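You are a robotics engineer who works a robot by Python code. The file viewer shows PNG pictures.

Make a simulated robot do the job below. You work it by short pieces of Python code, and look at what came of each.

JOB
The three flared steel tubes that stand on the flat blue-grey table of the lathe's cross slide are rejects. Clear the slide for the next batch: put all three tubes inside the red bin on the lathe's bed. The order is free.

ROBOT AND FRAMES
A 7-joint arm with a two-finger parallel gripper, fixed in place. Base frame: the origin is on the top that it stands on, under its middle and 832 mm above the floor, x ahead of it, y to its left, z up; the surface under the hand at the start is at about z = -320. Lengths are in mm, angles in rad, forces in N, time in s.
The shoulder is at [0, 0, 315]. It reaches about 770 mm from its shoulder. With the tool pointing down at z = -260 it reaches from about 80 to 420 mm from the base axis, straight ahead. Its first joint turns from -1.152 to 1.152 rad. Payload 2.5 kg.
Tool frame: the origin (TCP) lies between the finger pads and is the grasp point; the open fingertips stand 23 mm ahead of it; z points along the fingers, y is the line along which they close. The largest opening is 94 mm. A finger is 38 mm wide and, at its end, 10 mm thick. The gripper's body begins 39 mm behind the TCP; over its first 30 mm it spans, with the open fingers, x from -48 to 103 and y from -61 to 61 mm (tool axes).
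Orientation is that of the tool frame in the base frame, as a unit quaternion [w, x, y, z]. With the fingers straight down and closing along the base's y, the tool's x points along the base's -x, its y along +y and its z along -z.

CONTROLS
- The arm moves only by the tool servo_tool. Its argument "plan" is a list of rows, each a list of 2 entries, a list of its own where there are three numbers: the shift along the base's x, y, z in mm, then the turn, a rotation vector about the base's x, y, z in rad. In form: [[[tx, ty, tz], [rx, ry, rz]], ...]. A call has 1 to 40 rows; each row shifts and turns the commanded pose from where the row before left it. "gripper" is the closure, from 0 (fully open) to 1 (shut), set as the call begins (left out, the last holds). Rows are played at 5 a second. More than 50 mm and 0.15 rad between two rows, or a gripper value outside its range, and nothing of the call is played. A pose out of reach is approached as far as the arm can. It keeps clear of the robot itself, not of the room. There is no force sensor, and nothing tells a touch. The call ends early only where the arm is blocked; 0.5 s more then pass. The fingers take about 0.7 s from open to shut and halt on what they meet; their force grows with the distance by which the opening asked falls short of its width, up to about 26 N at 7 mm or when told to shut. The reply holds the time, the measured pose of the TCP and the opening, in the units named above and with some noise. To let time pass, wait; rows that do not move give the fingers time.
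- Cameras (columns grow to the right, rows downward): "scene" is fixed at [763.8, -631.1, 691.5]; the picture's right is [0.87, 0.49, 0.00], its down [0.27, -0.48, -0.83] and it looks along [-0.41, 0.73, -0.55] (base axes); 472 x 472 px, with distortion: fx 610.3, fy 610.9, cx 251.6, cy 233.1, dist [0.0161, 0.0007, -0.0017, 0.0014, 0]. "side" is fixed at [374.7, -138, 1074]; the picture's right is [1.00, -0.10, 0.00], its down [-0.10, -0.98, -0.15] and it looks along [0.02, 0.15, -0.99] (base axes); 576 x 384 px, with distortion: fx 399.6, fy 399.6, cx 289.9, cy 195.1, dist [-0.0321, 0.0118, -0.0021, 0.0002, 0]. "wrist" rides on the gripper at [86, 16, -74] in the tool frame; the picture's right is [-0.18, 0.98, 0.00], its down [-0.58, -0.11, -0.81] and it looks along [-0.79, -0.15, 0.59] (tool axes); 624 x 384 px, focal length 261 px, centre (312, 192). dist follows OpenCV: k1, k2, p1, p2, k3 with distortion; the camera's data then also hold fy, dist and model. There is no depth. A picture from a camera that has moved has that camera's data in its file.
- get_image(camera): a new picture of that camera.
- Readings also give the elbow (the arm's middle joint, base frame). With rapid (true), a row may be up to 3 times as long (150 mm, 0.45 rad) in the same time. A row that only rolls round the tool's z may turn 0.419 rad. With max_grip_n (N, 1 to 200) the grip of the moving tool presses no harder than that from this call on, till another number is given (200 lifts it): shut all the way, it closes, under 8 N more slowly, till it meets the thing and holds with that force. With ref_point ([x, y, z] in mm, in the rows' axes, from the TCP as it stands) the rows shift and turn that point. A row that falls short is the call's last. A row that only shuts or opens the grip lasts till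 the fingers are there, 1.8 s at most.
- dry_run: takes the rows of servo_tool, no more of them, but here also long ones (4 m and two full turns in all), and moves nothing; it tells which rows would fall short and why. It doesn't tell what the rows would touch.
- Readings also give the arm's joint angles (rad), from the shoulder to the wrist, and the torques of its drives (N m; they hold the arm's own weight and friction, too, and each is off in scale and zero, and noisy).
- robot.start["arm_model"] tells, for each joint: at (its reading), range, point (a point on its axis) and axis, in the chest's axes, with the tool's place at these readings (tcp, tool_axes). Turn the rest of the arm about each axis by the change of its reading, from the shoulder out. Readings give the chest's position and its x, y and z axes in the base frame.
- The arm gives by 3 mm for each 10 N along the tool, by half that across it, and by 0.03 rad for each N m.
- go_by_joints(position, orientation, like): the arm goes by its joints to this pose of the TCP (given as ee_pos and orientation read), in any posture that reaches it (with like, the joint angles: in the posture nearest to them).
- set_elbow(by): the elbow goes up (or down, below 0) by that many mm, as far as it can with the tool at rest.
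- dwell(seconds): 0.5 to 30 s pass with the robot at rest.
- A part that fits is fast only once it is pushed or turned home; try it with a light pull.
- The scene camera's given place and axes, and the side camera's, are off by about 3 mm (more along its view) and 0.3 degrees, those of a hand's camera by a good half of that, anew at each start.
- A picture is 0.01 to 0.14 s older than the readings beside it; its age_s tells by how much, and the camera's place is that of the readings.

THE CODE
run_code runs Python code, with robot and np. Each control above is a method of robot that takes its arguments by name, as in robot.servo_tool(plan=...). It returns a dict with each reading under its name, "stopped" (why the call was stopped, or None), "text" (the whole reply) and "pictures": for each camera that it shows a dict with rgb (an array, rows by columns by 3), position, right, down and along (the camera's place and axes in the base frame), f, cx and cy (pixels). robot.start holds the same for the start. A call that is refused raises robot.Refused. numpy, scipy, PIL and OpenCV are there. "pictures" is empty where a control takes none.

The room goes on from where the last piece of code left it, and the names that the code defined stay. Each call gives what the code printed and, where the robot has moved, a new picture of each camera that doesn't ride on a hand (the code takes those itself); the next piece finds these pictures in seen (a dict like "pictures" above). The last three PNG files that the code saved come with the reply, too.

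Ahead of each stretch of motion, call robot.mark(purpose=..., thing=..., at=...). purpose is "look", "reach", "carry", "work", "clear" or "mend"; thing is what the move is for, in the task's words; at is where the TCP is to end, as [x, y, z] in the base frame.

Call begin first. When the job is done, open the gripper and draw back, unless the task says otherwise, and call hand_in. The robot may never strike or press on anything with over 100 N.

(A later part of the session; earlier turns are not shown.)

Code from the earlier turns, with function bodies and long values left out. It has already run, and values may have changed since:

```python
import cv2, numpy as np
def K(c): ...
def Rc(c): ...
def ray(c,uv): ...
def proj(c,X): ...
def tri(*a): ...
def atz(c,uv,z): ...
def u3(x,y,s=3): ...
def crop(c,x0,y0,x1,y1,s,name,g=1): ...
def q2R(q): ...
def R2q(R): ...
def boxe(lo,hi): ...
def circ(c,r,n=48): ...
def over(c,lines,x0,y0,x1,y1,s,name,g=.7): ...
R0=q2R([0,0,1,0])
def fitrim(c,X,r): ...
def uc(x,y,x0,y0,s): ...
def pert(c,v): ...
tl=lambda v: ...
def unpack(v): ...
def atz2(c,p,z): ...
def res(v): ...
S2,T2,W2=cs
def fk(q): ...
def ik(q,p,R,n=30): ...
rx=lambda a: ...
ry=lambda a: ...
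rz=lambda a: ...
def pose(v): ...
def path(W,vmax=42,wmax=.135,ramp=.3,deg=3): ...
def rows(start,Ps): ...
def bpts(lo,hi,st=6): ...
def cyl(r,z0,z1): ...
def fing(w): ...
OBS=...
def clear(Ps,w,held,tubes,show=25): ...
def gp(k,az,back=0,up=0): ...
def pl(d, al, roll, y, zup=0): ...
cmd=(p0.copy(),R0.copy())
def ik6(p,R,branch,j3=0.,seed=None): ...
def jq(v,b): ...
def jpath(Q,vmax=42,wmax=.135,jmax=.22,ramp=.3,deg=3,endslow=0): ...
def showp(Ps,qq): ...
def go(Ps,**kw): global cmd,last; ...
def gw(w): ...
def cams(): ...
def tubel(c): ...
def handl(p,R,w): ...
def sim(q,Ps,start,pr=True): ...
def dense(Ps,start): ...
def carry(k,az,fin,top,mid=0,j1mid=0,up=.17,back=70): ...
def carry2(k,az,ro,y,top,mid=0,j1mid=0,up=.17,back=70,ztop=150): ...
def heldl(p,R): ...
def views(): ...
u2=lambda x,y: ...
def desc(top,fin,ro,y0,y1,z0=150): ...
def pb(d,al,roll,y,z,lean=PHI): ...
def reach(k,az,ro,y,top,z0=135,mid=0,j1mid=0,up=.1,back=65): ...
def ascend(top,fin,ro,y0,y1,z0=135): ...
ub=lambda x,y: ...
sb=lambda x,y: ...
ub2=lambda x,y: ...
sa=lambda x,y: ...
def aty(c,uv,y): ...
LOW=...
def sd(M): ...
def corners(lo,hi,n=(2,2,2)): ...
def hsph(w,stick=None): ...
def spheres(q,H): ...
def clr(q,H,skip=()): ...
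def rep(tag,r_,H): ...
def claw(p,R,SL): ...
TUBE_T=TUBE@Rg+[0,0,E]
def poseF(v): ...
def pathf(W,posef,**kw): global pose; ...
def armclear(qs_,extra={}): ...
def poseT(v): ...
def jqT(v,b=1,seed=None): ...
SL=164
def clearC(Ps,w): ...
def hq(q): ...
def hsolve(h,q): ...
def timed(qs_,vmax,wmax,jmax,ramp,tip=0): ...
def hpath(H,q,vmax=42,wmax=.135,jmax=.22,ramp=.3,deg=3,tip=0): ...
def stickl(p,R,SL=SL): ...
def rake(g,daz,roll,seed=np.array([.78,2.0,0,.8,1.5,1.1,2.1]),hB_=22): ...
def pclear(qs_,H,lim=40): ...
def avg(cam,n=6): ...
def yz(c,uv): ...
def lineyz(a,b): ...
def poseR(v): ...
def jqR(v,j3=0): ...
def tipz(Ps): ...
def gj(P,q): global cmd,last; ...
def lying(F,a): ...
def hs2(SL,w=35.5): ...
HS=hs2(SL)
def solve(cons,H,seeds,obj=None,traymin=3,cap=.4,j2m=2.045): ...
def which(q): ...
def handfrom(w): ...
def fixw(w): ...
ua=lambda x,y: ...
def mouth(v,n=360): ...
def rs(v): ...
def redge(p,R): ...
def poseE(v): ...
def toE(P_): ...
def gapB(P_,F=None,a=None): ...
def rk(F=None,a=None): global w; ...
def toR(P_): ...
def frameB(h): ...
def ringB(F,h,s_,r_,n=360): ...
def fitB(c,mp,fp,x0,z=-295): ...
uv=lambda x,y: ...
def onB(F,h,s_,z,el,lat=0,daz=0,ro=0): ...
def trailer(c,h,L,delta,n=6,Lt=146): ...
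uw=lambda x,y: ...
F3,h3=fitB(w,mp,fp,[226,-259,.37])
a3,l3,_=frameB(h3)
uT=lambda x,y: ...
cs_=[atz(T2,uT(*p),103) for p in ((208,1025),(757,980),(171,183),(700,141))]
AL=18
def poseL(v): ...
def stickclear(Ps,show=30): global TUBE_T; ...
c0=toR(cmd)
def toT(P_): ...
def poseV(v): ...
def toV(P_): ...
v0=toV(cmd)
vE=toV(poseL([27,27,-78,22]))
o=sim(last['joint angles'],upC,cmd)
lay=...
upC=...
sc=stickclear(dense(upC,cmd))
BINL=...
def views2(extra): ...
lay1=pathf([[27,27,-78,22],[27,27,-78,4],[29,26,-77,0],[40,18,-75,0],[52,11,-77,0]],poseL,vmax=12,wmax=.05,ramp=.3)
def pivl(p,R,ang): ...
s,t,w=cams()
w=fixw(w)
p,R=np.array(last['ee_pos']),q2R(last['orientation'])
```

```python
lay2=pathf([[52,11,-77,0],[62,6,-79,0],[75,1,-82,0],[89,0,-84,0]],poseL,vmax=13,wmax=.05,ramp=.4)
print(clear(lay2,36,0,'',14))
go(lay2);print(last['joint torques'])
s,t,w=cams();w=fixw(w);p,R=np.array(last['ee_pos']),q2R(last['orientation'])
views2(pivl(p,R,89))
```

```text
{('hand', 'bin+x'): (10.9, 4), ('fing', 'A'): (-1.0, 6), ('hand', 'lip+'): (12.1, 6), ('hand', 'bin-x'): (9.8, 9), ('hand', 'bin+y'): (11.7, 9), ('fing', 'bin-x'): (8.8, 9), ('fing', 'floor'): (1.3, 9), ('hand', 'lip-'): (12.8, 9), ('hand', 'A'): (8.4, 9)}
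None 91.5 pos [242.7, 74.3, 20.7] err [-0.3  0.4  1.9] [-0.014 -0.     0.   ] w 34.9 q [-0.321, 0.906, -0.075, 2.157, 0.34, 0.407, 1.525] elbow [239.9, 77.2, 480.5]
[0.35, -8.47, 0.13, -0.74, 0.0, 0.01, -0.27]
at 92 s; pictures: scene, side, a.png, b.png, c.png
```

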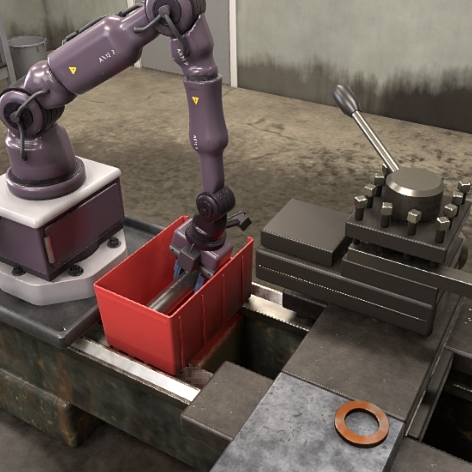

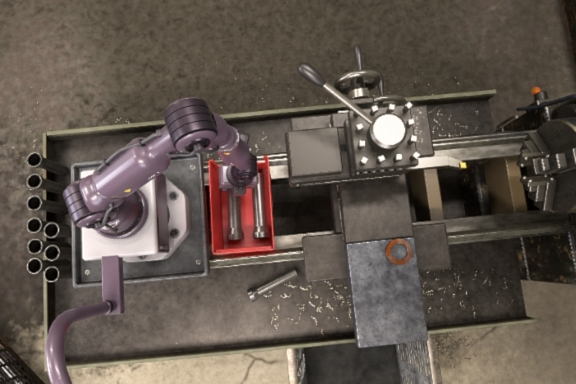

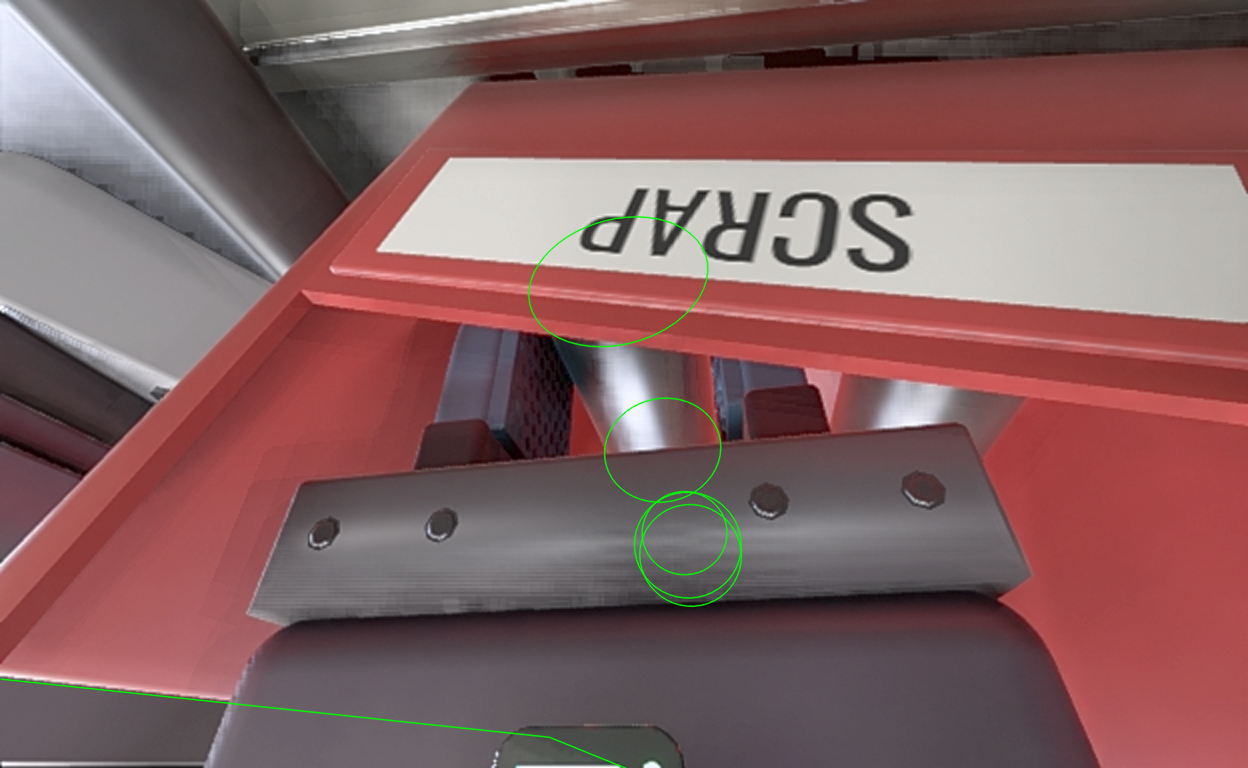

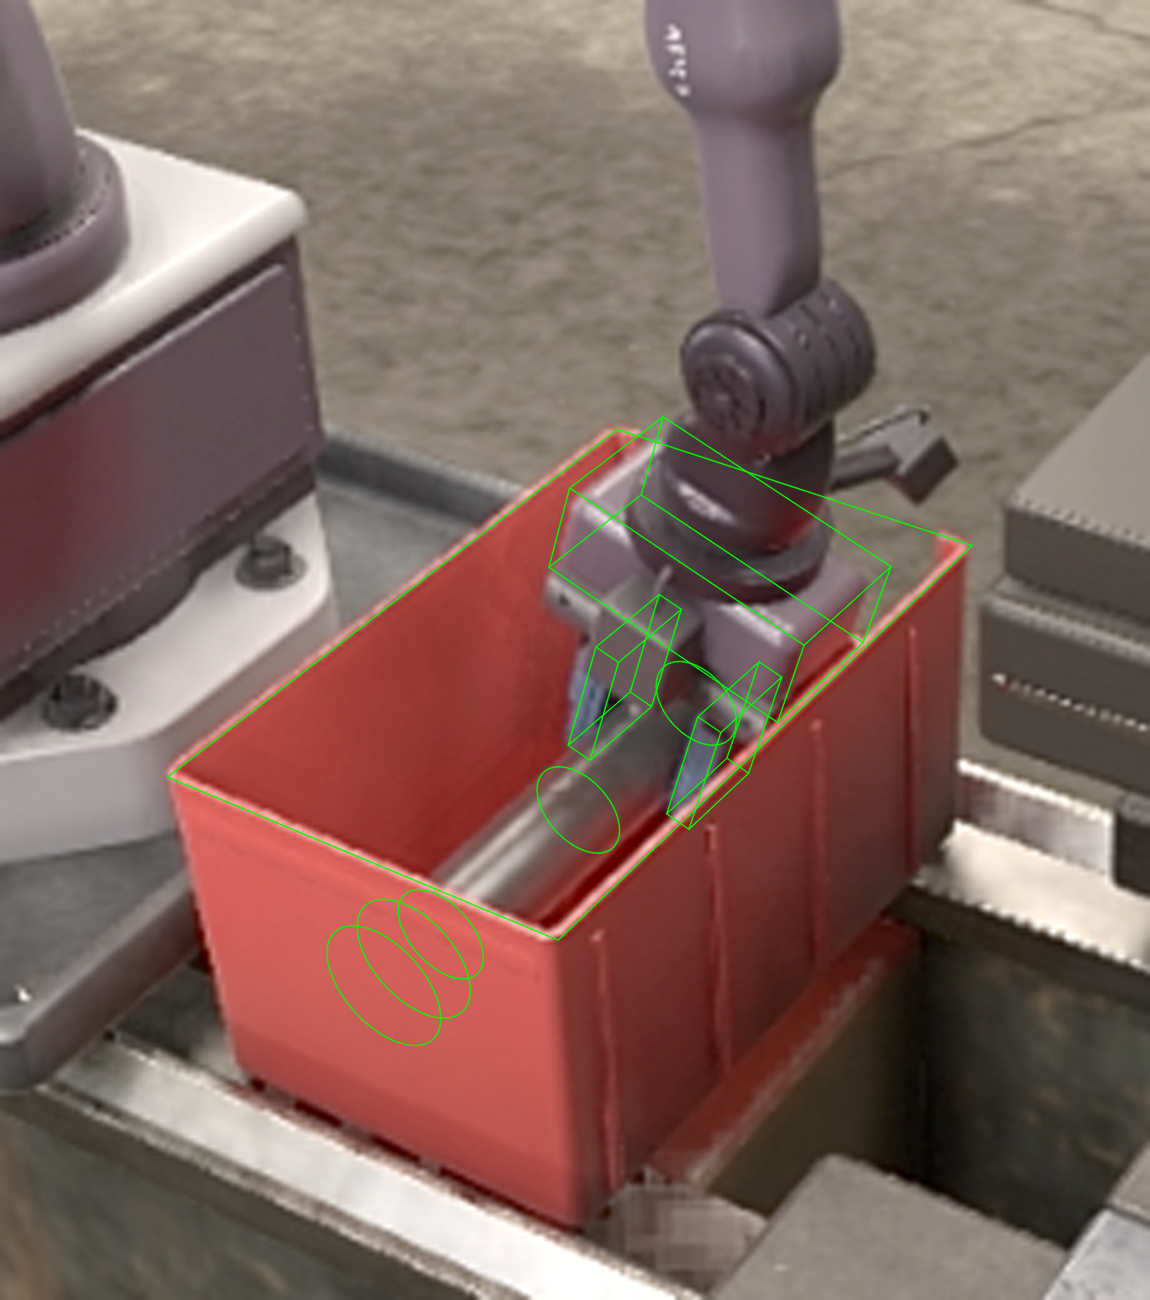

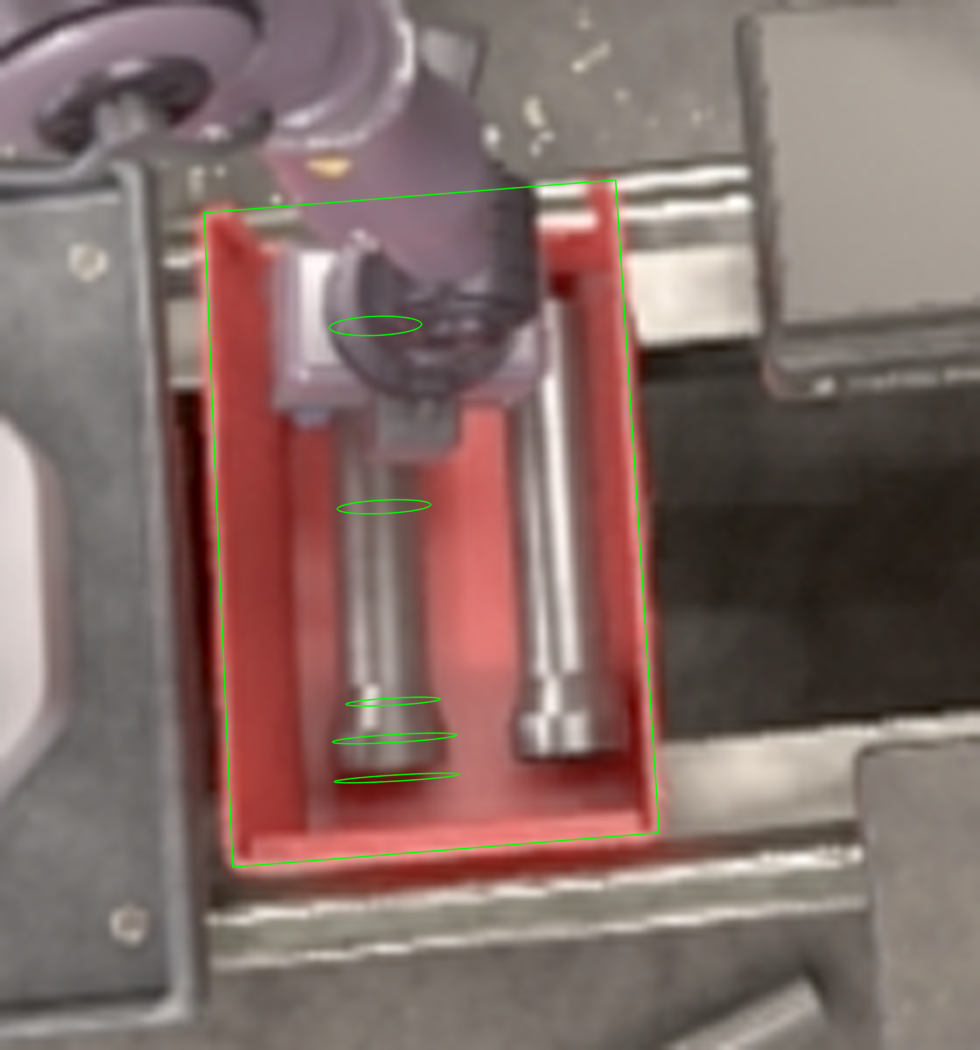

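```python
print(OBS);print(LOW)
s,t,w=cams();p,R=cmd
views2([])
```

```text
{'table': ([515, -367, -50], [683, 160, 93]), 'wing': ([410, -208, -50], [515, -90, 40]), 'slide': ([389, 24, -50], [700, 160, 155]), 'plate': ([395, 41, 150], [515, 145, 181]), 'post': ([531, 28, 150], [666, 165, 246]), 'bolts': ([536, 33, 240], [662, 160, 297]), 'lever': ([420, 110, 270], [590, 240, 365]), 'bin-x': ([187, -117, -22], [200, 120, 104]), 'bin+x': ([334, -117, -22], [344, 120, 104]), 'bin-y': ([193, -117, -22], [345, -111, 104]), 'bin+y': ([192, 110, -22], [344, 120, 50]), 'lip-': ([192, 111, -22], [205, 120, 104]), 'lip+': ([330, 110, -22], [344, 120, 104]), 'floor': ([187, -117, -40], [345, 120, -13]), 'ped': ([-90, -95, 0], [105, 95, 200]), 'backlip': ([193, -117, 85], [345, -104, 104]), 'A': ([280, -86, -13], [324, 96, 33])}
{'bedwall': ([-200, -135, -201], [900, -97, -22]), 'flange': ([-200, -152, -32], [900, -84, -4]), 'foot': ([-200, -148, -330], [96, 148, -185]), 'plate': ([-170, -166, -22], [160, 166, 30]), 'wing': ([408, -210, -25], [800, -90, 40]), 'table': ([513, -368, 30], [684, 160, 94]), 'bin': ([186, -120, -22], [345, 122, 104]), 'tray': ([-300, -430, -360], [1200, 400, -320]), 'trayrim': ([-300, -428, -330], [1200, -404, -212]), 'rib': ([315, -95, -190], [345, 95, -30]), 'rib2': ([535, -95, -190], [565, 95, -30]), 'mast': ([-70, -240, 100], [5, -95, 215])}
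at 92 s; pictures: a.png, b.png, c.png
```

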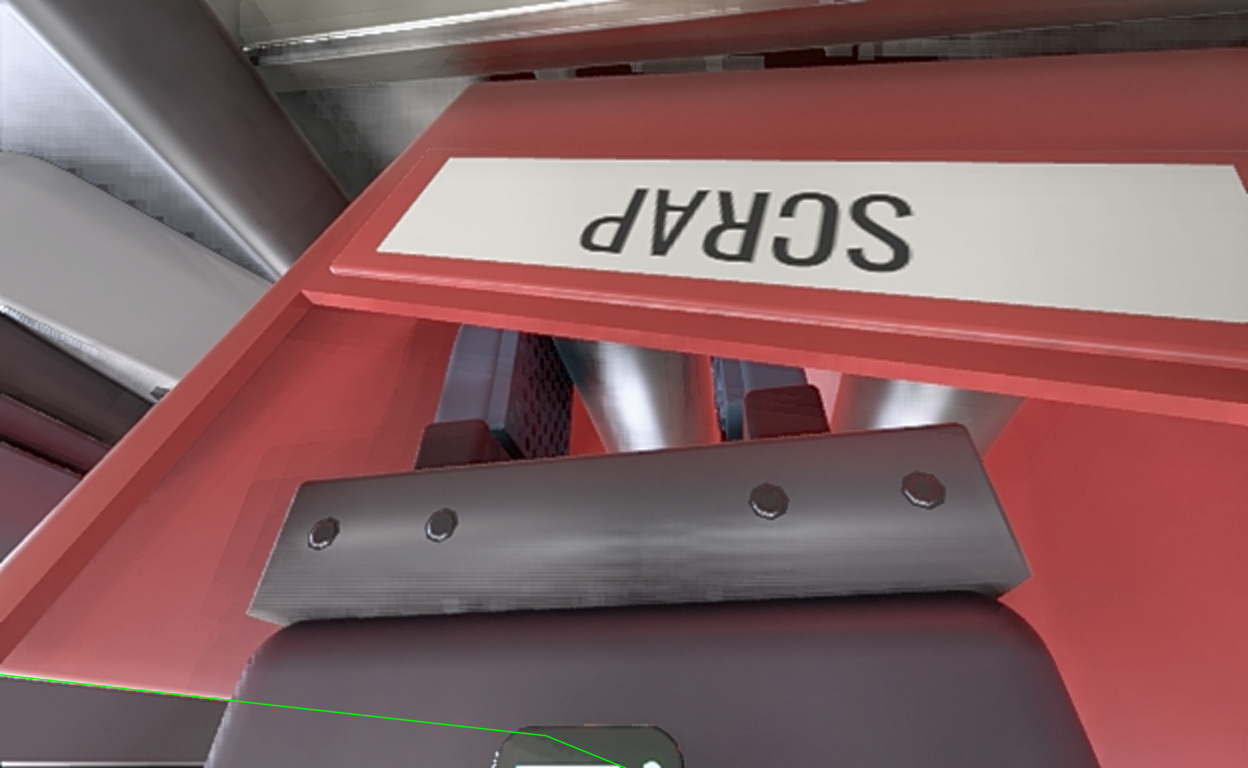

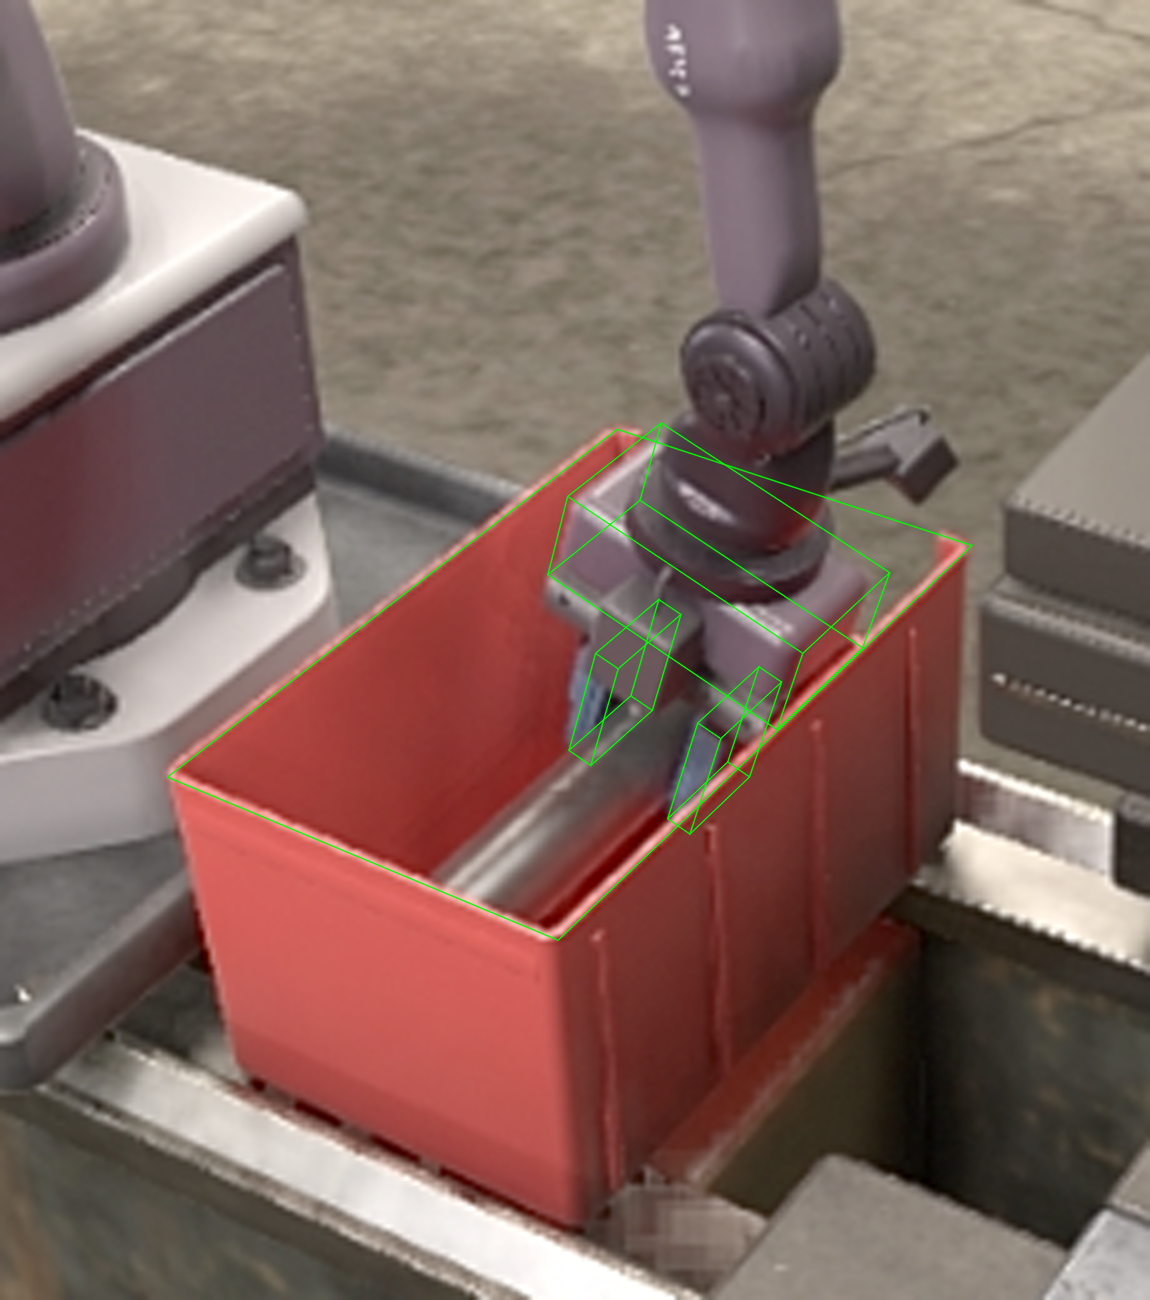

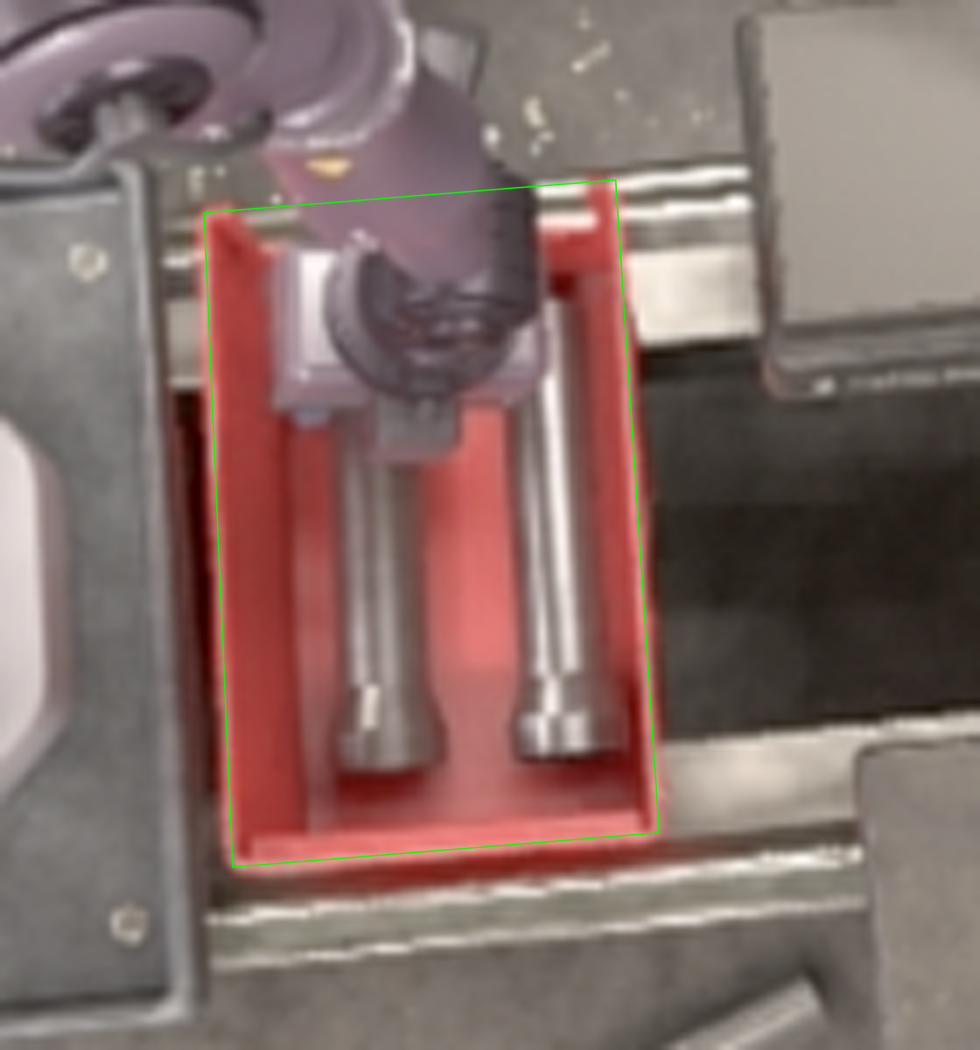

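```python
print(np.round(toV(cmd),1), AL)
q0=np.array(last['joint angles'])
v0=toV(cmd)
W=[v0,[252,74,47,v0[3],-17,0],[266,72,95,v0[3],-9,0],[272,62,175,v0[3]+6,0,0],[295,-60,200,125,0,0],[305,-230,190,180,-2,2],[304,-262,60,200,-4,3],[304,-252,-80,202,-4,3],[304,-240,-180,202,-2,2]]
Ps=pathf(W,poseV,vmax=44,wmax=.135,ramp=.2)
qs=sim(q0,Ps,cmd)
print(clear(dense(Ps,cmd),46,False,[]))
print(pclear(qs[8:],hsph(64)));print(armclear(qs))
```

```text
[243.   73.9  18.8  88.7 -18.    0.4] 18
0 [245.  74.  26.] [-1.17  1.4  -0.08  2.95  0.55 -0.57  3.76] [240.  60. 487.]
1 [254.  73.  55.] [-1.19  1.29 -0.1   2.99  0.53 -0.55  3.78] [219.  59. 513.]
2 [263.  71.  95.] [-1.22  1.12 -0.14  3.05  0.51 -0.54  3.79] [183.  53. 548.]
3 [270.  63. 136.] [-1.23  0.96 -0.16  3.11  0.46 -0.52  3.76] [144.  42. 576.]
4 [275.  40. 165.] [-1.15  0.84 -0.17  3.13  0.41 -0.48  3.62] [116.  24. 592.]
5 [281.  13. 178.] [-1.05  0.8  -0.16  3.13  0.39 -0.44  3.41] [106.  11. 597.]
6 [286. -15. 185.] [-0.95  0.78 -0.16  3.11  0.38 -0.42  3.19] [103.   0. 598.]
7 [290. -41. 189.] [-0.85  0.79 -0.15  3.08  0.38 -0.39  2.97] [104. -10. 598.]
8 [293. -67. 191.] [-0.76  0.8  -0.14  3.05  0.38 -0.37  2.76] [106. -20. 596.]
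9 [295. -92. 192.] [-0.67  0.82 -0.13  3.01  0.38 -0.35  2.55] [110. -30. 594.]
10 [ 297. -116.  191.] [-0.59  0.85 -0.12  2.97  0.38 -0.33  2.36] [115. -41. 590.]
11 [ 299. -139.  189.] [-0.51  0.89 -0.1   2.92  0.37 -0.31  2.17] [120. -53. 586.]
12 [ 301. -161.  186.] [-0.44  0.93 -0.08  2.87  0.36 -0.3   2.  ] [125. -67. 581.]
13 [ 302. -183.  179.] [-0.37  0.97 -0.06  2.82  0.34 -0.29  1.83] [131. -82. 574.]
14 [ 303. -204.  169.] [-0.3   1.03 -0.04  2.77  0.32 -0.28  1.67] [137. -98. 565.]
15 [ 304. -223.  153.] [-0.24  1.1  -0.01  2.72  0.3  -0.29  1.53] [ 145. -117.  552.]
16 [ 304. -239.  125.] [-0.19  1.2   0.01  2.66  0.26 -0.33  1.39] [ 156. -138.  532.]
17 [ 304. -250.   85.] [-0.16  1.33  0.02  2.61  0.22 -0.39  1.3 ] [ 171. -160.  504.]
18 [ 304. -254.   43.] [-0.16  1.45  0.02  2.56  0.19 -0.45  1.26] [ 185. -176.  474.]
19 [ 304. -255.    1.] [-0.16  1.57  0.01  2.5   0.16 -0.51  1.23] [ 199. -188.  442.]
20 [ 304. -253.  -40.] [-0.17  1.69  0.    2.43  0.15 -0.56  1.22] [ 210. -195.  407.]
21 [ 304. -250.  -82.] [-0.18  1.82 -0.01  2.35  0.14 -0.61  1.22] [ 219. -199.  371.]
22 [ 304. -247. -124.] [-0.19  1.95 -0.01  2.25  0.13 -0.65  1.22] [ 224. -200.  333.]
23 [ 304. -243. -157.] [-0.2   2.05 -0.01  2.16  0.13 -0.68  1.22] [ 226. -198.  301.]
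24 [ 304. -241. -177.] [-0.2   2.12 -0.01  2.1   0.13 -0.69  1.22] [ 226. -196.  282.]
25 [ 304. -240. -183.] [-0.21  2.14 -0.01  2.08  0.13 -0.69  1.22] [ 226. -195.  276.]
{('hand', 'bin-x'): (11.1, 0), ('hand', 'bin+x'): (11.8, 1), ('hand', 'bin+y'): (12.1, 0), ('hand', 'lip-'): (13.4, 0), ('hand', 'lip+'): (13.2, 1), ('hand', 'A'): (13.5, 0), ('fing', 'bin-x'): (5.7, 0), ('fing', 'bin+y'): (16.2, 0), ('fing', 'lip-'): (17.3, 0), ('fing', 'floor'): (4.8, 0), ('fing', 'A'): (-4.9, 2)}
{}
{'mast': (34.5, 25)}
at 92 s; pictures: none, as the robot has not moved
```

```python
q0=np.array(robot.start['arm_model']['at'])
qn=np.array(last['joint angles']);print(fk(qn)[0].round(1),cmd[0])
qs=sim(qn,Ps,cmd)
print(pclear(qs[8:],hsph(64)));print(armclear(qs))
```

```text
[242.1  73.6  19.5] [242.995  73.934  18.826]
0 [245.  74.  26.] [-0.31  0.87 -0.07  2.16  0.34  0.42  1.52] [236.  74. 487.]
1 [254.  73.  55.] [-0.34  0.76 -0.11  2.2   0.32  0.45  1.54] [215.  73. 513.]
2 [263.  71.  95.] [-0.38  0.6  -0.15  2.27  0.29  0.45  1.55] [180.  67. 547.]
3 [270.  63. 136.] [-0.4   0.44 -0.2   2.32  0.22  0.47  1.54] [141.  54. 576.]
4 [275.  40. 165.] [-0.35  0.32 -0.22  2.34  0.15  0.51  1.41] [115.  35. 591.]
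5 [281.  13. 178.] [-0.25  0.28 -0.22  2.34  0.12  0.54  1.21] [106.  21. 596.]
6 [286. -15. 185.] [-0.15  0.26 -0.22  2.32  0.11  0.57  1.  ] [104.  10. 598.]
7 [290. -41. 189.] [-0.05  0.27 -0.21  2.29  0.1   0.59  0.78] [105.  -0. 597.]
8 [293. -67. 191.] [ 0.04  0.28 -0.2   2.26  0.1   0.62  0.57] [109. -10. 596.]
9 [295. -92. 192.] [ 0.13  0.3  -0.19  2.22  0.1   0.64  0.37] [113. -20. 593.]
10 [ 297. -116.  191.] [ 0.22  0.33 -0.17  2.18  0.1   0.65  0.17] [119. -31. 590.]
11 [ 299. -139.  189.] [ 0.3   0.36 -0.15  2.14  0.1   0.67 -0.02] [125. -43. 586.]
12 [ 301. -161.  186.] [ 0.38  0.4  -0.13  2.09  0.09  0.69 -0.2 ] [131. -56. 580.]
13 [ 302. -183.  179.] [ 0.46  0.45 -0.11  2.04  0.08  0.7  -0.37] [138. -71. 573.]
14 [ 303. -204.  169.] [ 0.53  0.5  -0.08  1.98  0.07  0.7  -0.53] [145. -87. 564.]
15 [ 304. -223.  153.] [ 0.59  0.58 -0.05  1.93  0.05  0.69 -0.68] [ 153. -105.  552.]
16 [ 304. -239.  125.] [ 0.65  0.67 -0.02  1.88  0.02  0.66 -0.82] [ 165. -127.  532.]
17 [ 304. -250.   85.] [ 0.69  0.8   0.01  1.82 -0.01  0.59 -0.92] [ 180. -149.  505.]
18 [ 304. -254.   43.] [ 0.71  0.92  0.02  1.77 -0.03  0.53 -0.97] [ 194. -166.  475.]
19 [ 304. -255.    1.] [ 0.71  1.04  0.02  1.71 -0.05  0.47 -1.  ] [ 207. -178.  442.]
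20 [ 304. -253.  -40.] [ 0.71  1.17  0.02  1.64 -0.06  0.41 -1.01] [ 218. -186.  408.]
21 [ 304. -250.  -82.] [ 0.71  1.29  0.02  1.56 -0.06  0.37 -1.01] [ 226. -191.  371.]
22 [ 304. -247. -124.] [ 0.7   1.42  0.02  1.47 -0.07  0.32 -1.01] [ 231. -193.  333.]
23 [ 304. -243. -157.] [ 0.69  1.52  0.02  1.38 -0.07  0.3  -1.01] [ 232. -192.  302.]
24 [ 304. -241. -177.] [ 0.69  1.59  0.02  1.32 -0.07  0.29 -1.01] [ 231. -190.  282.]
25 [ 304. -240. -183.] [ 0.69  1.61  0.02  1.3  -0.06  0.29 -1.01] [ 231. -189.  276.]
{}
{'mast': (36.9, 25)}
at 92 s; pictures: none, as the robot has not moved
```

```python
def graspB(tx,ty,e=9,s_=84,F=None,h=None):
    F=F3 if F is None else F;h=h3 if h is None else h
    a,l,u=frameB(h);c=F+a*s_
    z=np.array([np.tan(np.radians(tx)),np.tan(np.radians(ty)),-1]);z/=np.linalg.norm(z)
    y=np.cross(z,-a);y/=np.linalg.norm(y);x=np.cross(y,z)
    return c-e*z,np.c_[x,y,z]
HG=hsph(64)
for tx,ty in ((0,0),(3.4,-.6),(-3,0),(0,-4),(0,4),(-3,-4),(-3,4),(3,4),(3,-4)):
    P=graspB(tx,ty)
    for j3 in (0.,.08,.17,.25):
        q=ik6(*P,1,j3,seed=np.array([.76,2.03,j3,.83,-.48,.26,-.77]))
        print(tx,ty,j3,None if q is None else (q.round(2),clr(q,HG)))
```

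```text
0 0 0.0 (array([ 0.64,  2.03,  0.  ,  0.78, -0.  ,  0.33, -1.03]), {'bedwall': 40.7, 'flange': 22.7, 'bin': 7.5, 'tray': 8.1})
0 0 0.08 (array([ 0.69,  2.03,  0.08,  0.78, -0.22,  0.34, -0.9 ]), {'bedwall': 40.7, 'flange': 26.6, 'bin': 11.5, 'tray': 8.1})
0 0 0.17 (array([ 0.74,  2.04,  0.17,  0.78, -0.45,  0.35, -0.78]), {'bedwall': 40.7, 'flange': 30.7, 'bin': 15.6, 'tray': 8.1})
0 0 0.25 (array([ 0.79,  2.05,  0.25,  0.78, -0.65,  0.37, -0.68]), {'bedwall': 40.7, 'flange': 33.9, 'bin': 18.8, 'tray': 8.1})
3.4 -0.6 0.0 (array([ 0.66,  2.01,  0.  ,  0.84,  0.12,  0.23, -1.16]), {'bedwall': 39.7, 'flange': 23.8, 'bin': 14.2, 'tray': 6.2})
3.4 -0.6 0.08 (array([ 0.71,  2.02,  0.08,  0.84, -0.17,  0.24, -0.96]), {'bedwall': 39.7, 'flange': 28.1, 'bin': 18.8, 'tray': 6.2})
3.4 -0.6 0.17 (array([ 0.76,  2.02,  0.17,  0.84, -0.48,  0.25, -0.76]), {'bedwall': 39.7, 'flange': 32.5, 'bin': 23.5, 'tray': 6.2})
3.4 -0.6 0.25 (array([ 0.81,  2.03,  0.25,  0.84, -0.72,  0.28, -0.62]), {'bedwall': 39.7, 'flange': 36.0, 'bin': 27.2, 'tray': 6.2})
-3 0 0.0 (array([ 0.63,  2.05,  0.  ,  0.71, -0.08,  0.42, -0.94]), {'bedwall': 40.2, 'flange': 19.7, 'bin': 0.2, 'tray': 6.7})
-3 0 0.08 (array([ 0.67,  2.06,  0.08,  0.71, -0.26,  0.42, -0.85]), {'bedwall': 40.7, 'flange': 23.5, 'bin': 3.6, 'tray': 6.7})
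-3 0 0.17 (array([ 0.72,  2.06,  0.17,  0.71, -0.46,  0.44, -0.76]), {'bedwall': 40.7, 'flange': 27.4, 'bin': 7.2, 'tray': 6.7})
-3 0 0.25 (array([ 0.76,  2.07,  0.25,  0.71, -0.62,  0.46, -0.69]), {'bedwall': 40.7, 'flange': 30.4, 'bin': 10.0, 'tray': 6.7})
0 -4 0.0 (array([ 0.62,  2.02,  0.  ,  0.83, -0.22,  0.26, -0.79]), {'bedwall': 33.4, 'flange': 13.5, 'bin': 8.6, 'tray': 5.3})
0 -4 0.08 (array([ 0.67,  2.02,  0.08,  0.83, -0.47,  0.28, -0.63]), {'bedwall': 34.2, 'flange': 17.9, 'bin': 12.5, 'tray': 5.3})
0 -4 0.17 (array([ 0.72,  2.03,  0.17,  0.83, -0.72,  0.31, -0.49]), {'bedwall': 34.2, 'flange': 22.3, 'bin': 16.7, 'tray': 5.3})
0 -4 0.25 (array([ 0.77,  2.04,  0.25,  0.83, -0.92,  0.34, -0.4 ]), {'bedwall': 34.2, 'flange': 25.9, 'bin': 19.9, 'tray': 5.3})
0 4 0.0 (array([ 0.67,  2.06,  0.  ,  0.71,  0.13,  0.42, -1.18]), {'flange': 29.9, 'bin': 4.4, 'tray': 5.3})
0 4 0.08 (array([ 0.71,  2.06,  0.08,  0.71, -0.05,  0.42, -1.08]), {'flange': 33.7, 'bin': 8.3, 'tray': 5.3})
0 4 0.17 (array([ 0.76,  2.06,  0.17,  0.71, -0.25,  0.43, -0.98]), {'flange': 37.5, 'bin': 12.2, 'tray': 5.3})
0 4 0.25 (array([ 0.8 ,  2.07,  0.25,  0.71, -0.43,  0.44, -0.9 ]), {'flange': 40.4, 'bin': 15.5, 'tray': 5.3, 'mast': 44.8})
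-3 -4 0.0 (array([ 0.6 ,  2.04,  0.  ,  0.77, -0.26,  0.35, -0.75]), {'bedwall': 31.3, 'flange': 11.2, 'bin': 2.1, 'tray': 5.4})
-3 -4 0.08 (array([ 0.65,  2.04,  0.08,  0.77, -0.46,  0.36, -0.64]), {'bedwall': 34.2, 'flange': 15.2, 'bin': 5.5, 'tray': 5.4})
-3 -4 0.17 (array([ 0.7 ,  2.05,  0.17,  0.77, -0.67,  0.39, -0.53]), {'bedwall': 34.2, 'flange': 19.4, 'bin': 9.1, 'tray': 5.4})
-3 -4 0.25 (array([ 0.74,  2.05,  0.25,  0.77, -0.84,  0.42, -0.46]), {'bedwall': 34.2, 'flange': 22.8, 'bin': 11.9, 'tray': 5.4})
-3 4 0.0 (array([ 0.65,  2.08,  0.  ,  0.64,  0.05,  0.5 , -1.08]), {'flange': 26.5, 'bin': -4.1, 'tray': 4.7})
-3 4 0.08 (array([ 0.69,  2.08,  0.08,  0.64, -0.11,  0.5 , -1.01]), {'flange': 29.9, 'bin': -0.8, 'tray': 4.7})
-3 4 0.17 (array([ 0.73,  2.09,  0.17,  0.64, -0.28,  0.51, -0.94]), {'flange': 33.3, 'bin': 2.6, 'tray': 4.7})
-3 4 0.25 (array([ 0.77,  2.09,  0.25,  0.64, -0.44,  0.52, -0.88]), {'flange': 36.1, 'bin': 5.4, 'tray': 4.7})
3 4 0.0 (array([ 0.68,  2.04,  0.  ,  0.77,  0.26,  0.35, -1.31]), {'flange': 32.8, 'bin': 11.2, 'tray': 5.4})
3 4 0.08 (array([ 0.73,  2.04,  0.08,  0.77,  0.04,  0.34, -1.19]), {'flange': 36.9, 'bin': 15.6, 'tray': 5.4})
3 4 0.17 (array([ 0.78,  2.05,  0.17,  0.77, -0.19,  0.35, -1.06]), {'flange': 40.9, 'bin': 20.0, 'tray': 5.4})
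3 4 0.25 (array([ 0.83,  2.05,  0.25,  0.77, -0.4 ,  0.36, -0.94]), {'flange': 44.1, 'bin': 23.8, 'tray': 5.4, 'mast': 43.6})
3 -4 0.0 (array([ 0.63,  2.01,  0.  ,  0.87, -0.14,  0.18, -0.88]), {'bedwall': 34.2, 'flange': 15.7, 'bin': 13.8, 'tray': 4.7})
3 -4 0.08 (array([ 0.68,  2.01,  0.08,  0.87, -0.48,  0.2 , -0.64]), {'bedwall': 34.2, 'flange': 20.2, 'bin': 18.3, 'tray': 4.7})
3 -4 0.17 (array([ 0.74,  2.01,  0.17,  0.87, -0.8 ,  0.23, -0.44]), {'bedwall': 34.2, 'flange': 24.9, 'bin': 22.9, 'tray': 4.7})
3 -4 0.25 (array([ 0.79,  2.02,  0.25,  0.87, -1.02,  0.27, -0.31]), {'bedwall': 34.2, 'flange': 28.7, 'bin': 26.5, 'tray': 4.7})
at 92 s; pictures: none, as the robot has not moved
```

```python
def trial(W,pr=False):
    Ps=pathf(W,poseV,vmax=44,wmax=.135,ramp=.2)
    qs=sim(qn,Ps,cmd,pr)
    G=graspB(3.4,-.6);P2=pathf([W[-1],toV(G)[:3]+[toV(G)[3]%360]+toV(G)[4:]],poseV)
    q2=sim(qs[-1],P2,Ps[-1],False)
    print(len(Ps),qs[-1].round(2),q2[-1].round(2),clr(q2[-1],HG),'min j6',np.abs(np.r_[qs[:,5],q2[:,5]]).min().round(2))
    return Ps,qs
head=[v0,[252,74,47,v0[3],-17,0],[266,72,95,v0[3],-9,0]]
tail=[[304,-252,-80,202,-1,2],[304,-240,-180,202,1,1]]
for mid in ([[272,62,175,v0[3]+6,0,0],[295,-60,200,125,0,0],[305,-230,190,180,-2,2],[304,-262,60,200,-2,3]],
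            [[272,62,165,v0[3],0,0],[295,-60,175,95,0,0],[305,-240,175,115,-2,2],[304,-265,60,170,-2,3]],
            [[272,62,175,v0[3]+15,0,0],[285,-30,185,160,0,0],[305,-230,180,202,-2,2],[304,-262,60,202,-2,3]],
            [[272,62,175,v0[3]+6,0,0],[295,-60,190,125,10,0],[305,-230,190,180,10,-6],[304,-262,60,200,4,0]],
            [[272,62,175,v0[3]+6,0,0],[295,-60,190,125,-12,0],[305,-230,190,180,-12,8],[304,-262,60,200,-4,3]],
            [[272,62,175,v0[3]+6,0,0],[330,-60,190,125,0,0],[340,-240,190,180,0,0],[310,-270,60,200,-2,3]],
            [[262,62,175,v0[3]+6,0,0],[250,-60,190,125,0,0],[270,-240,190,180,0,0],[300,-270,60,200,-2,3]]):
    trial(head+mid+tail)
```

```text
26 [ 0.71  1.6   0.04  1.34 -0.06  0.2  -1.04] [ 0.69  2.01  0.05  0.84 -0.06  0.23 -1.04] {'bedwall': 39.7, 'flange': 26.4, 'bin': 17.0, 'tray': 6.2} min j6 0.19
25 [ 0.75  1.6   0.08  1.34 -0.29  0.21 -0.85] [ 0.73  2.02  0.12  0.84 -0.3   0.24 -0.88] {'bedwall': 39.7, 'flange': 30.0, 'bin': 20.8, 'tray': 6.2} min j6 0.2
27 [ 0.71  1.6   0.04  1.34 -0.07  0.2  -1.03] [ 0.69  2.01  0.05  0.84 -0.07  0.23 -1.04] {'bedwall': 39.7, 'flange': 26.6, 'bin': 17.2, 'tray': 6.2} min j6 0.19
26 [ 0.73  1.6   0.06  1.34 -0.16  0.2  -0.95] [ 0.71  2.02  0.08  0.84 -0.17  0.24 -0.97] {'bedwall': 39.7, 'flange': 28.0, 'bin': 18.8, 'tray': 6.2} min j6 0.19
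26 [ 0.71  1.6   0.04  1.34 -0.09  0.2  -1.01] [ 0.69  2.01  0.06  0.84 -0.09  0.23 -1.02] {'bedwall': 39.7, 'flange': 26.9, 'bin': 17.6, 'tray': 6.2} min j6 0.19
26 [ 0.72  1.6   0.05  1.34 -0.15  0.2  -0.97] [ 0.7   2.02  0.07  0.84 -0.15  0.24 -0.98] {'bedwall': 39.7, 'flange': 27.8, 'bin': 18.5, 'tray': 6.2} min j6 0.19
26 [ 0.7   1.6   0.02  1.34 -0.    0.2  -1.08] [ 0.68  2.01  0.03  0.84  0.    0.23 -1.08] {'bedwall': 39.7, 'flange': 25.6, 'bin': 16.1, 'tray': 6.2} min j6 0.19
at 92 s; pictures: none, as the robot has not moved
```

```python
vt=[272,66,150,v0[3],0,0]
Pr=pathf([v0,[252,74,47,v0[3],-17,0],[266,72,95,v0[3],-9,0],vt],poseV,vmax=38,wmax=.12,ramp=.35)
OBS_A=OBS.pop('A');print(len(Pr),clear(dense(Pr,cmd),46,False,[]));OBS['A']=OBS_A
robot.mark(purpose='clear',thing='third flared steel tube',at=vt[:3])
Pa=poseL([89,0,-84,1.])
go([Pa,Pa,Pa]+Pr,gripper=gw(46))
s,t,w=cams();p,R=cmd
views2([])
```

```text
5 {('hand', 'bin-x'): (12.2, 0), ('hand', 'bin+x'): (12.2, 0), ('hand', 'bin+y'): (12.6, 0), ('hand', 'lip-'): (14.1, 0), ('hand', 'lip+'): (13.6, 0), ('fing', 'bin-x'): (7.4, 0), ('fing', 'bin+y'): (16.4, 0), ('fing', 'lip-'): (17.7, 0), ('fing', 'floor'): (10.2, 0)}
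None 93.6 pos [271.5, 64.8, 149.9] err [-0.5 -1.2 -0.1] [-0.006 -0.003  0.   ] w 46.2 q [-0.483, 0.377, -0.264, 2.361, 0.225, 0.424, 1.627] elbow [122.6, 59.3, 581.3]
at 94 s; pictures: scene, side, a.png, b.png, c.png
```

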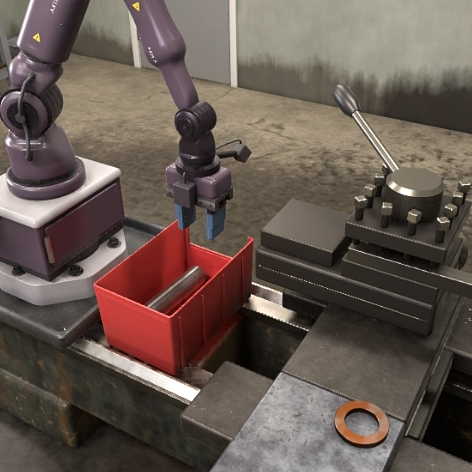

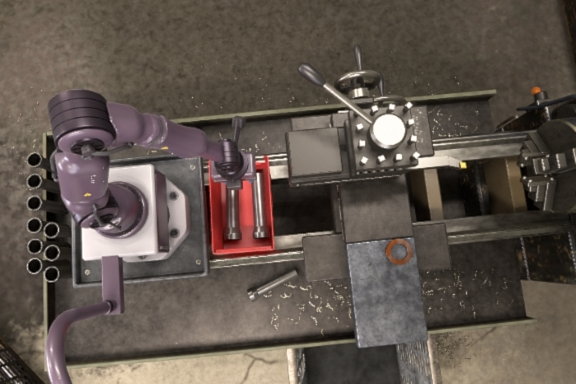

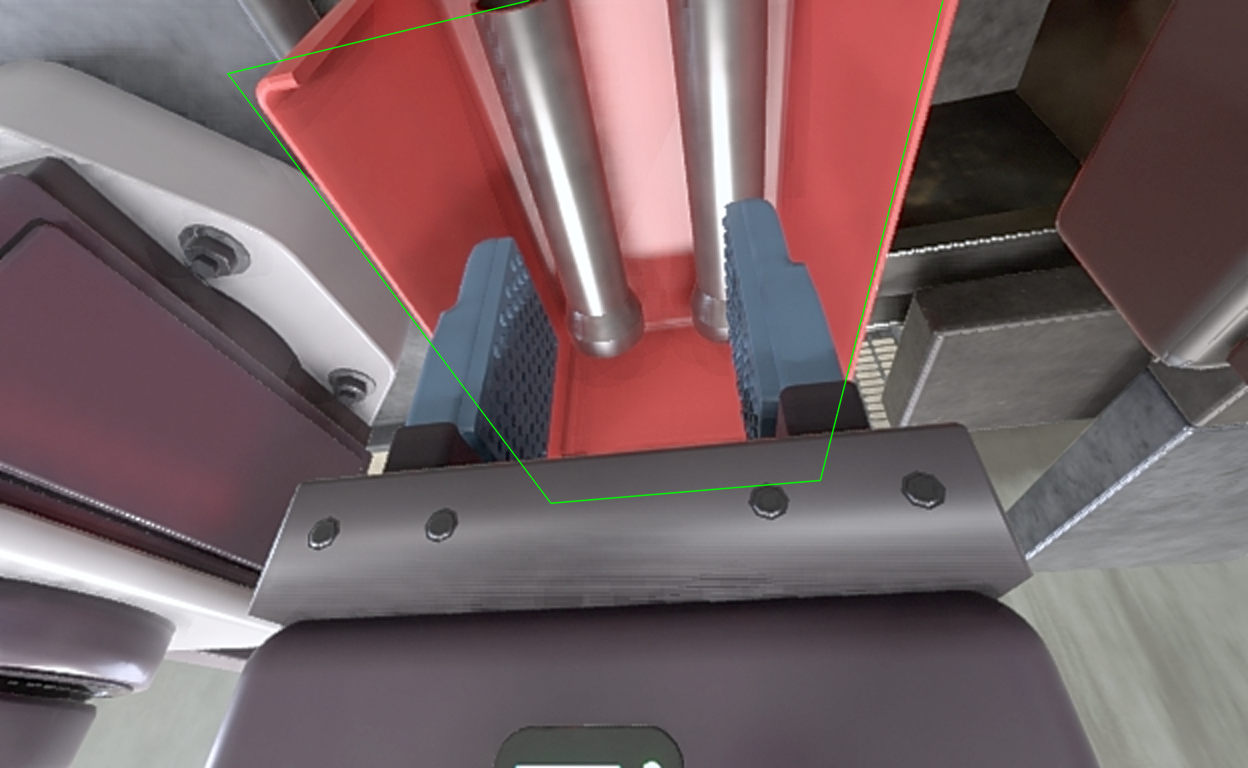

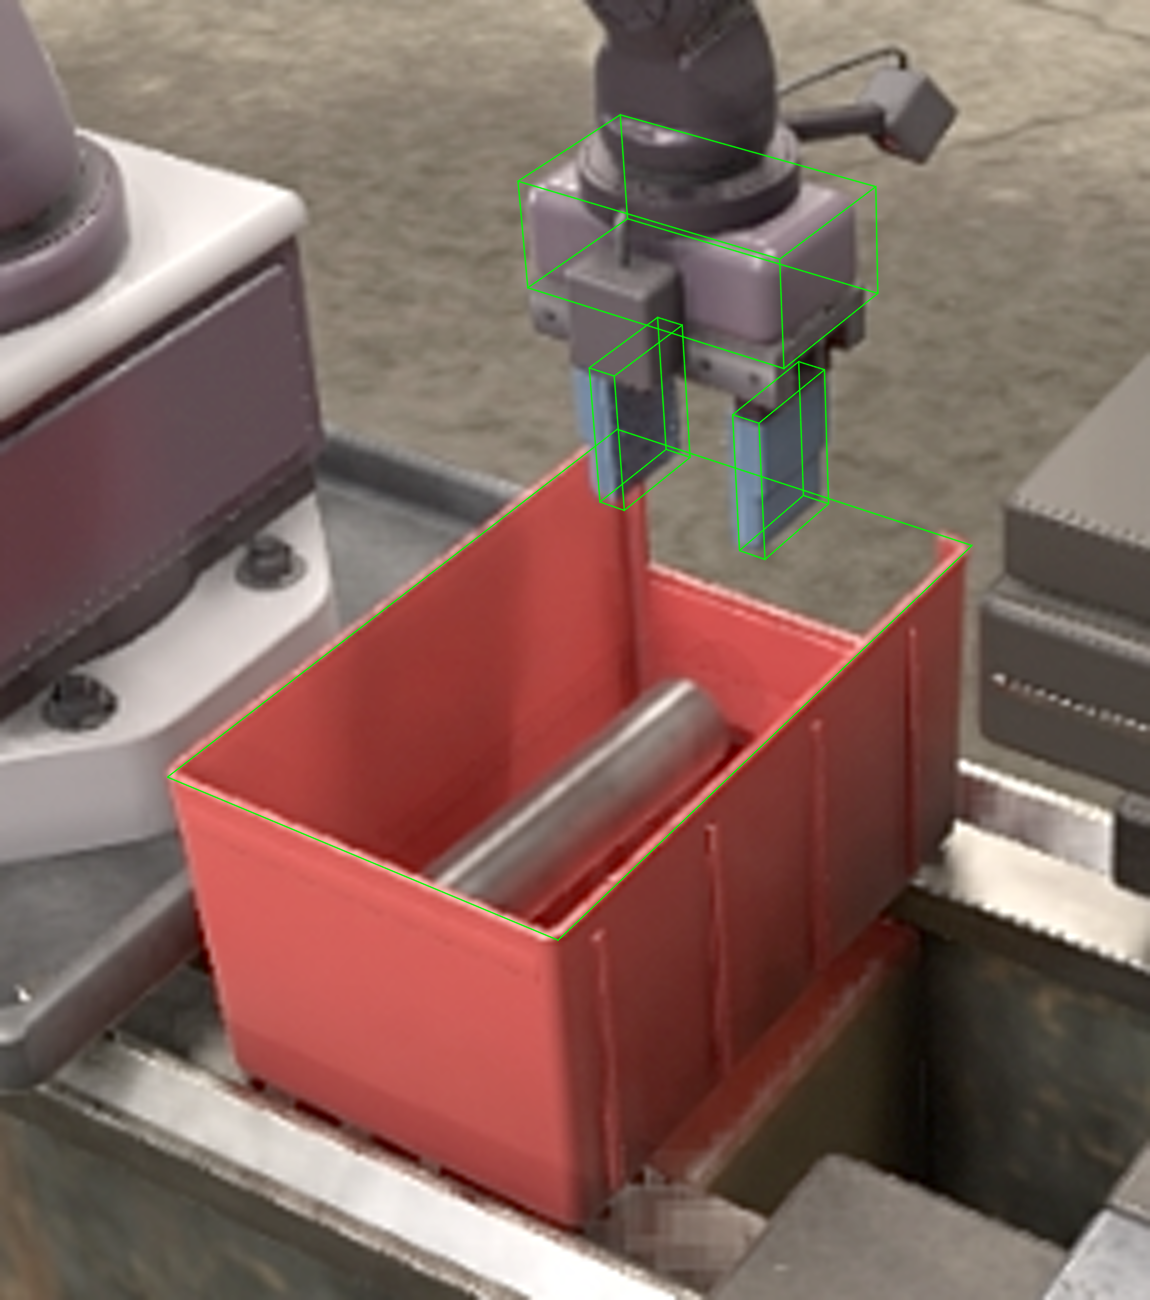

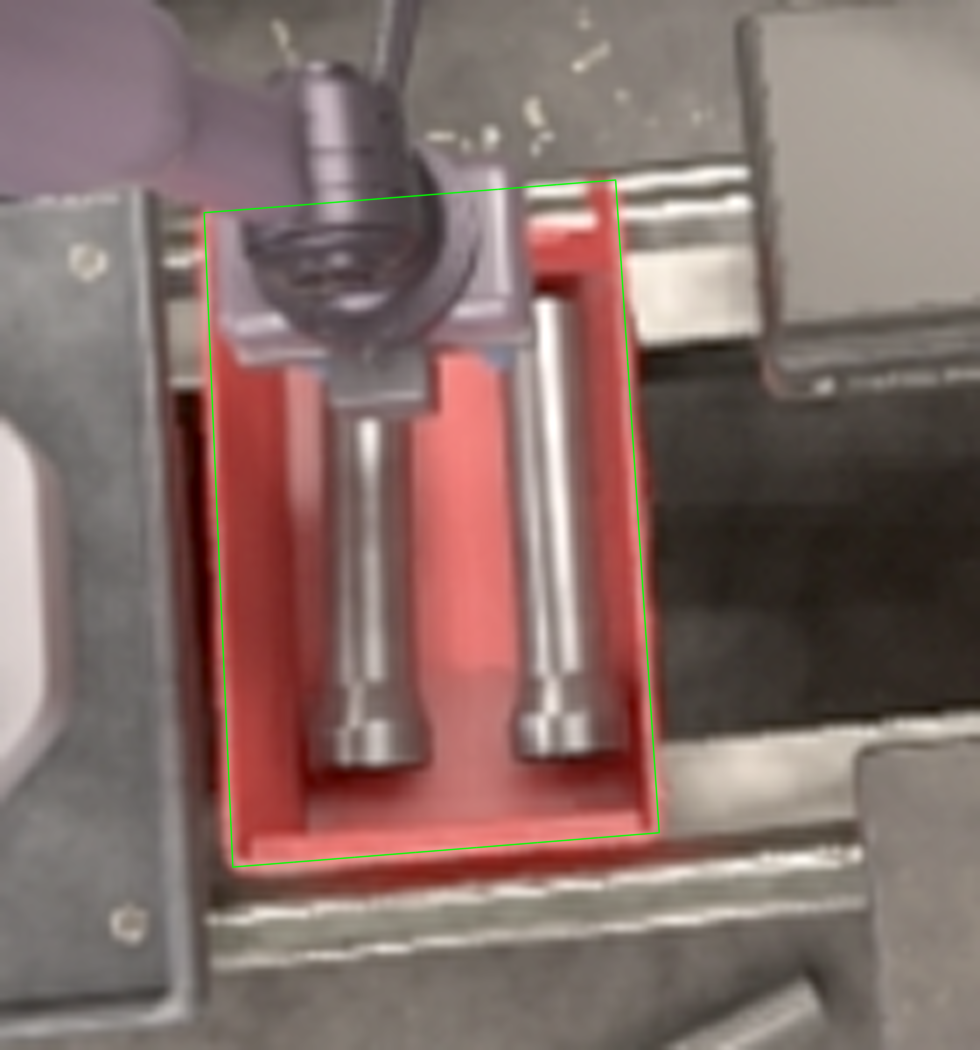

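```python
qn=np.array(last['joint angles']);wC=w
over(t,lying(F3,frameB(h3)[0]),235,255,315,315,12,'a.png')
tail=[[304,-256,-80,200,0,1],[304,-240,-190,202,2,0]]
for mid in ([[282,-30,160,92,0,0],[300,-150,165,100,0,0],[305,-250,150,120,-1,1],[304,-268,50,170,-1,2]],
            [[282,-30,160,90,0,0],[300,-150,165,92,0,0],[305,-255,150,104,-1,1],[304,-272,50,160,-1,2]],
            [[282,-30,160,90,0,0],[300,-150,165,92,0,0],[305,-260,150,100,-1,1],[304,-280,50,145,-1,2]]):
    Ps,qs=trial([vt]+mid+tail)
    print(pclear(qs,hsph(64)),armclear(qs))
```

```text
23 [ 0.75  1.63  0.08  1.32 -0.35  0.18 -0.79] [ 0.74  2.02  0.13  0.84 -0.36  0.24 -0.84] {'bedwall': 39.7, 'flange': 30.8, 'bin': 21.7, 'tray': 6.2} min j6 0.18
{'bin': (24.2, 0)} {'mast': (30.6, 22), 'flange': (46.2, 22)}
24 [ 0.75  1.63  0.09  1.32 -0.37  0.18 -0.78] [ 0.74  2.02  0.14  0.84 -0.38  0.25 -0.82] {'bedwall': 39.7, 'flange': 31.1, 'bin': 22.1, 'tray': 6.2} min j6 0.18
{'bin': (24.1, 0)} {'mast': (30.3, 23), 'flange': (46.1, 23)}
24 [ 0.75  1.63  0.09  1.32 -0.38  0.18 -0.77] [ 0.75  2.02  0.14  0.84 -0.4   0.25 -0.82] {'bedwall': 39.7, 'flange': 31.3, 'bin': 22.3, 'tray': 6.2} min j6 0.18
{'bin': (24.2, 0)} {'mast': (30.1, 23), 'flange': (46.0, 23)}
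at 94 s; pictures: a.png
```

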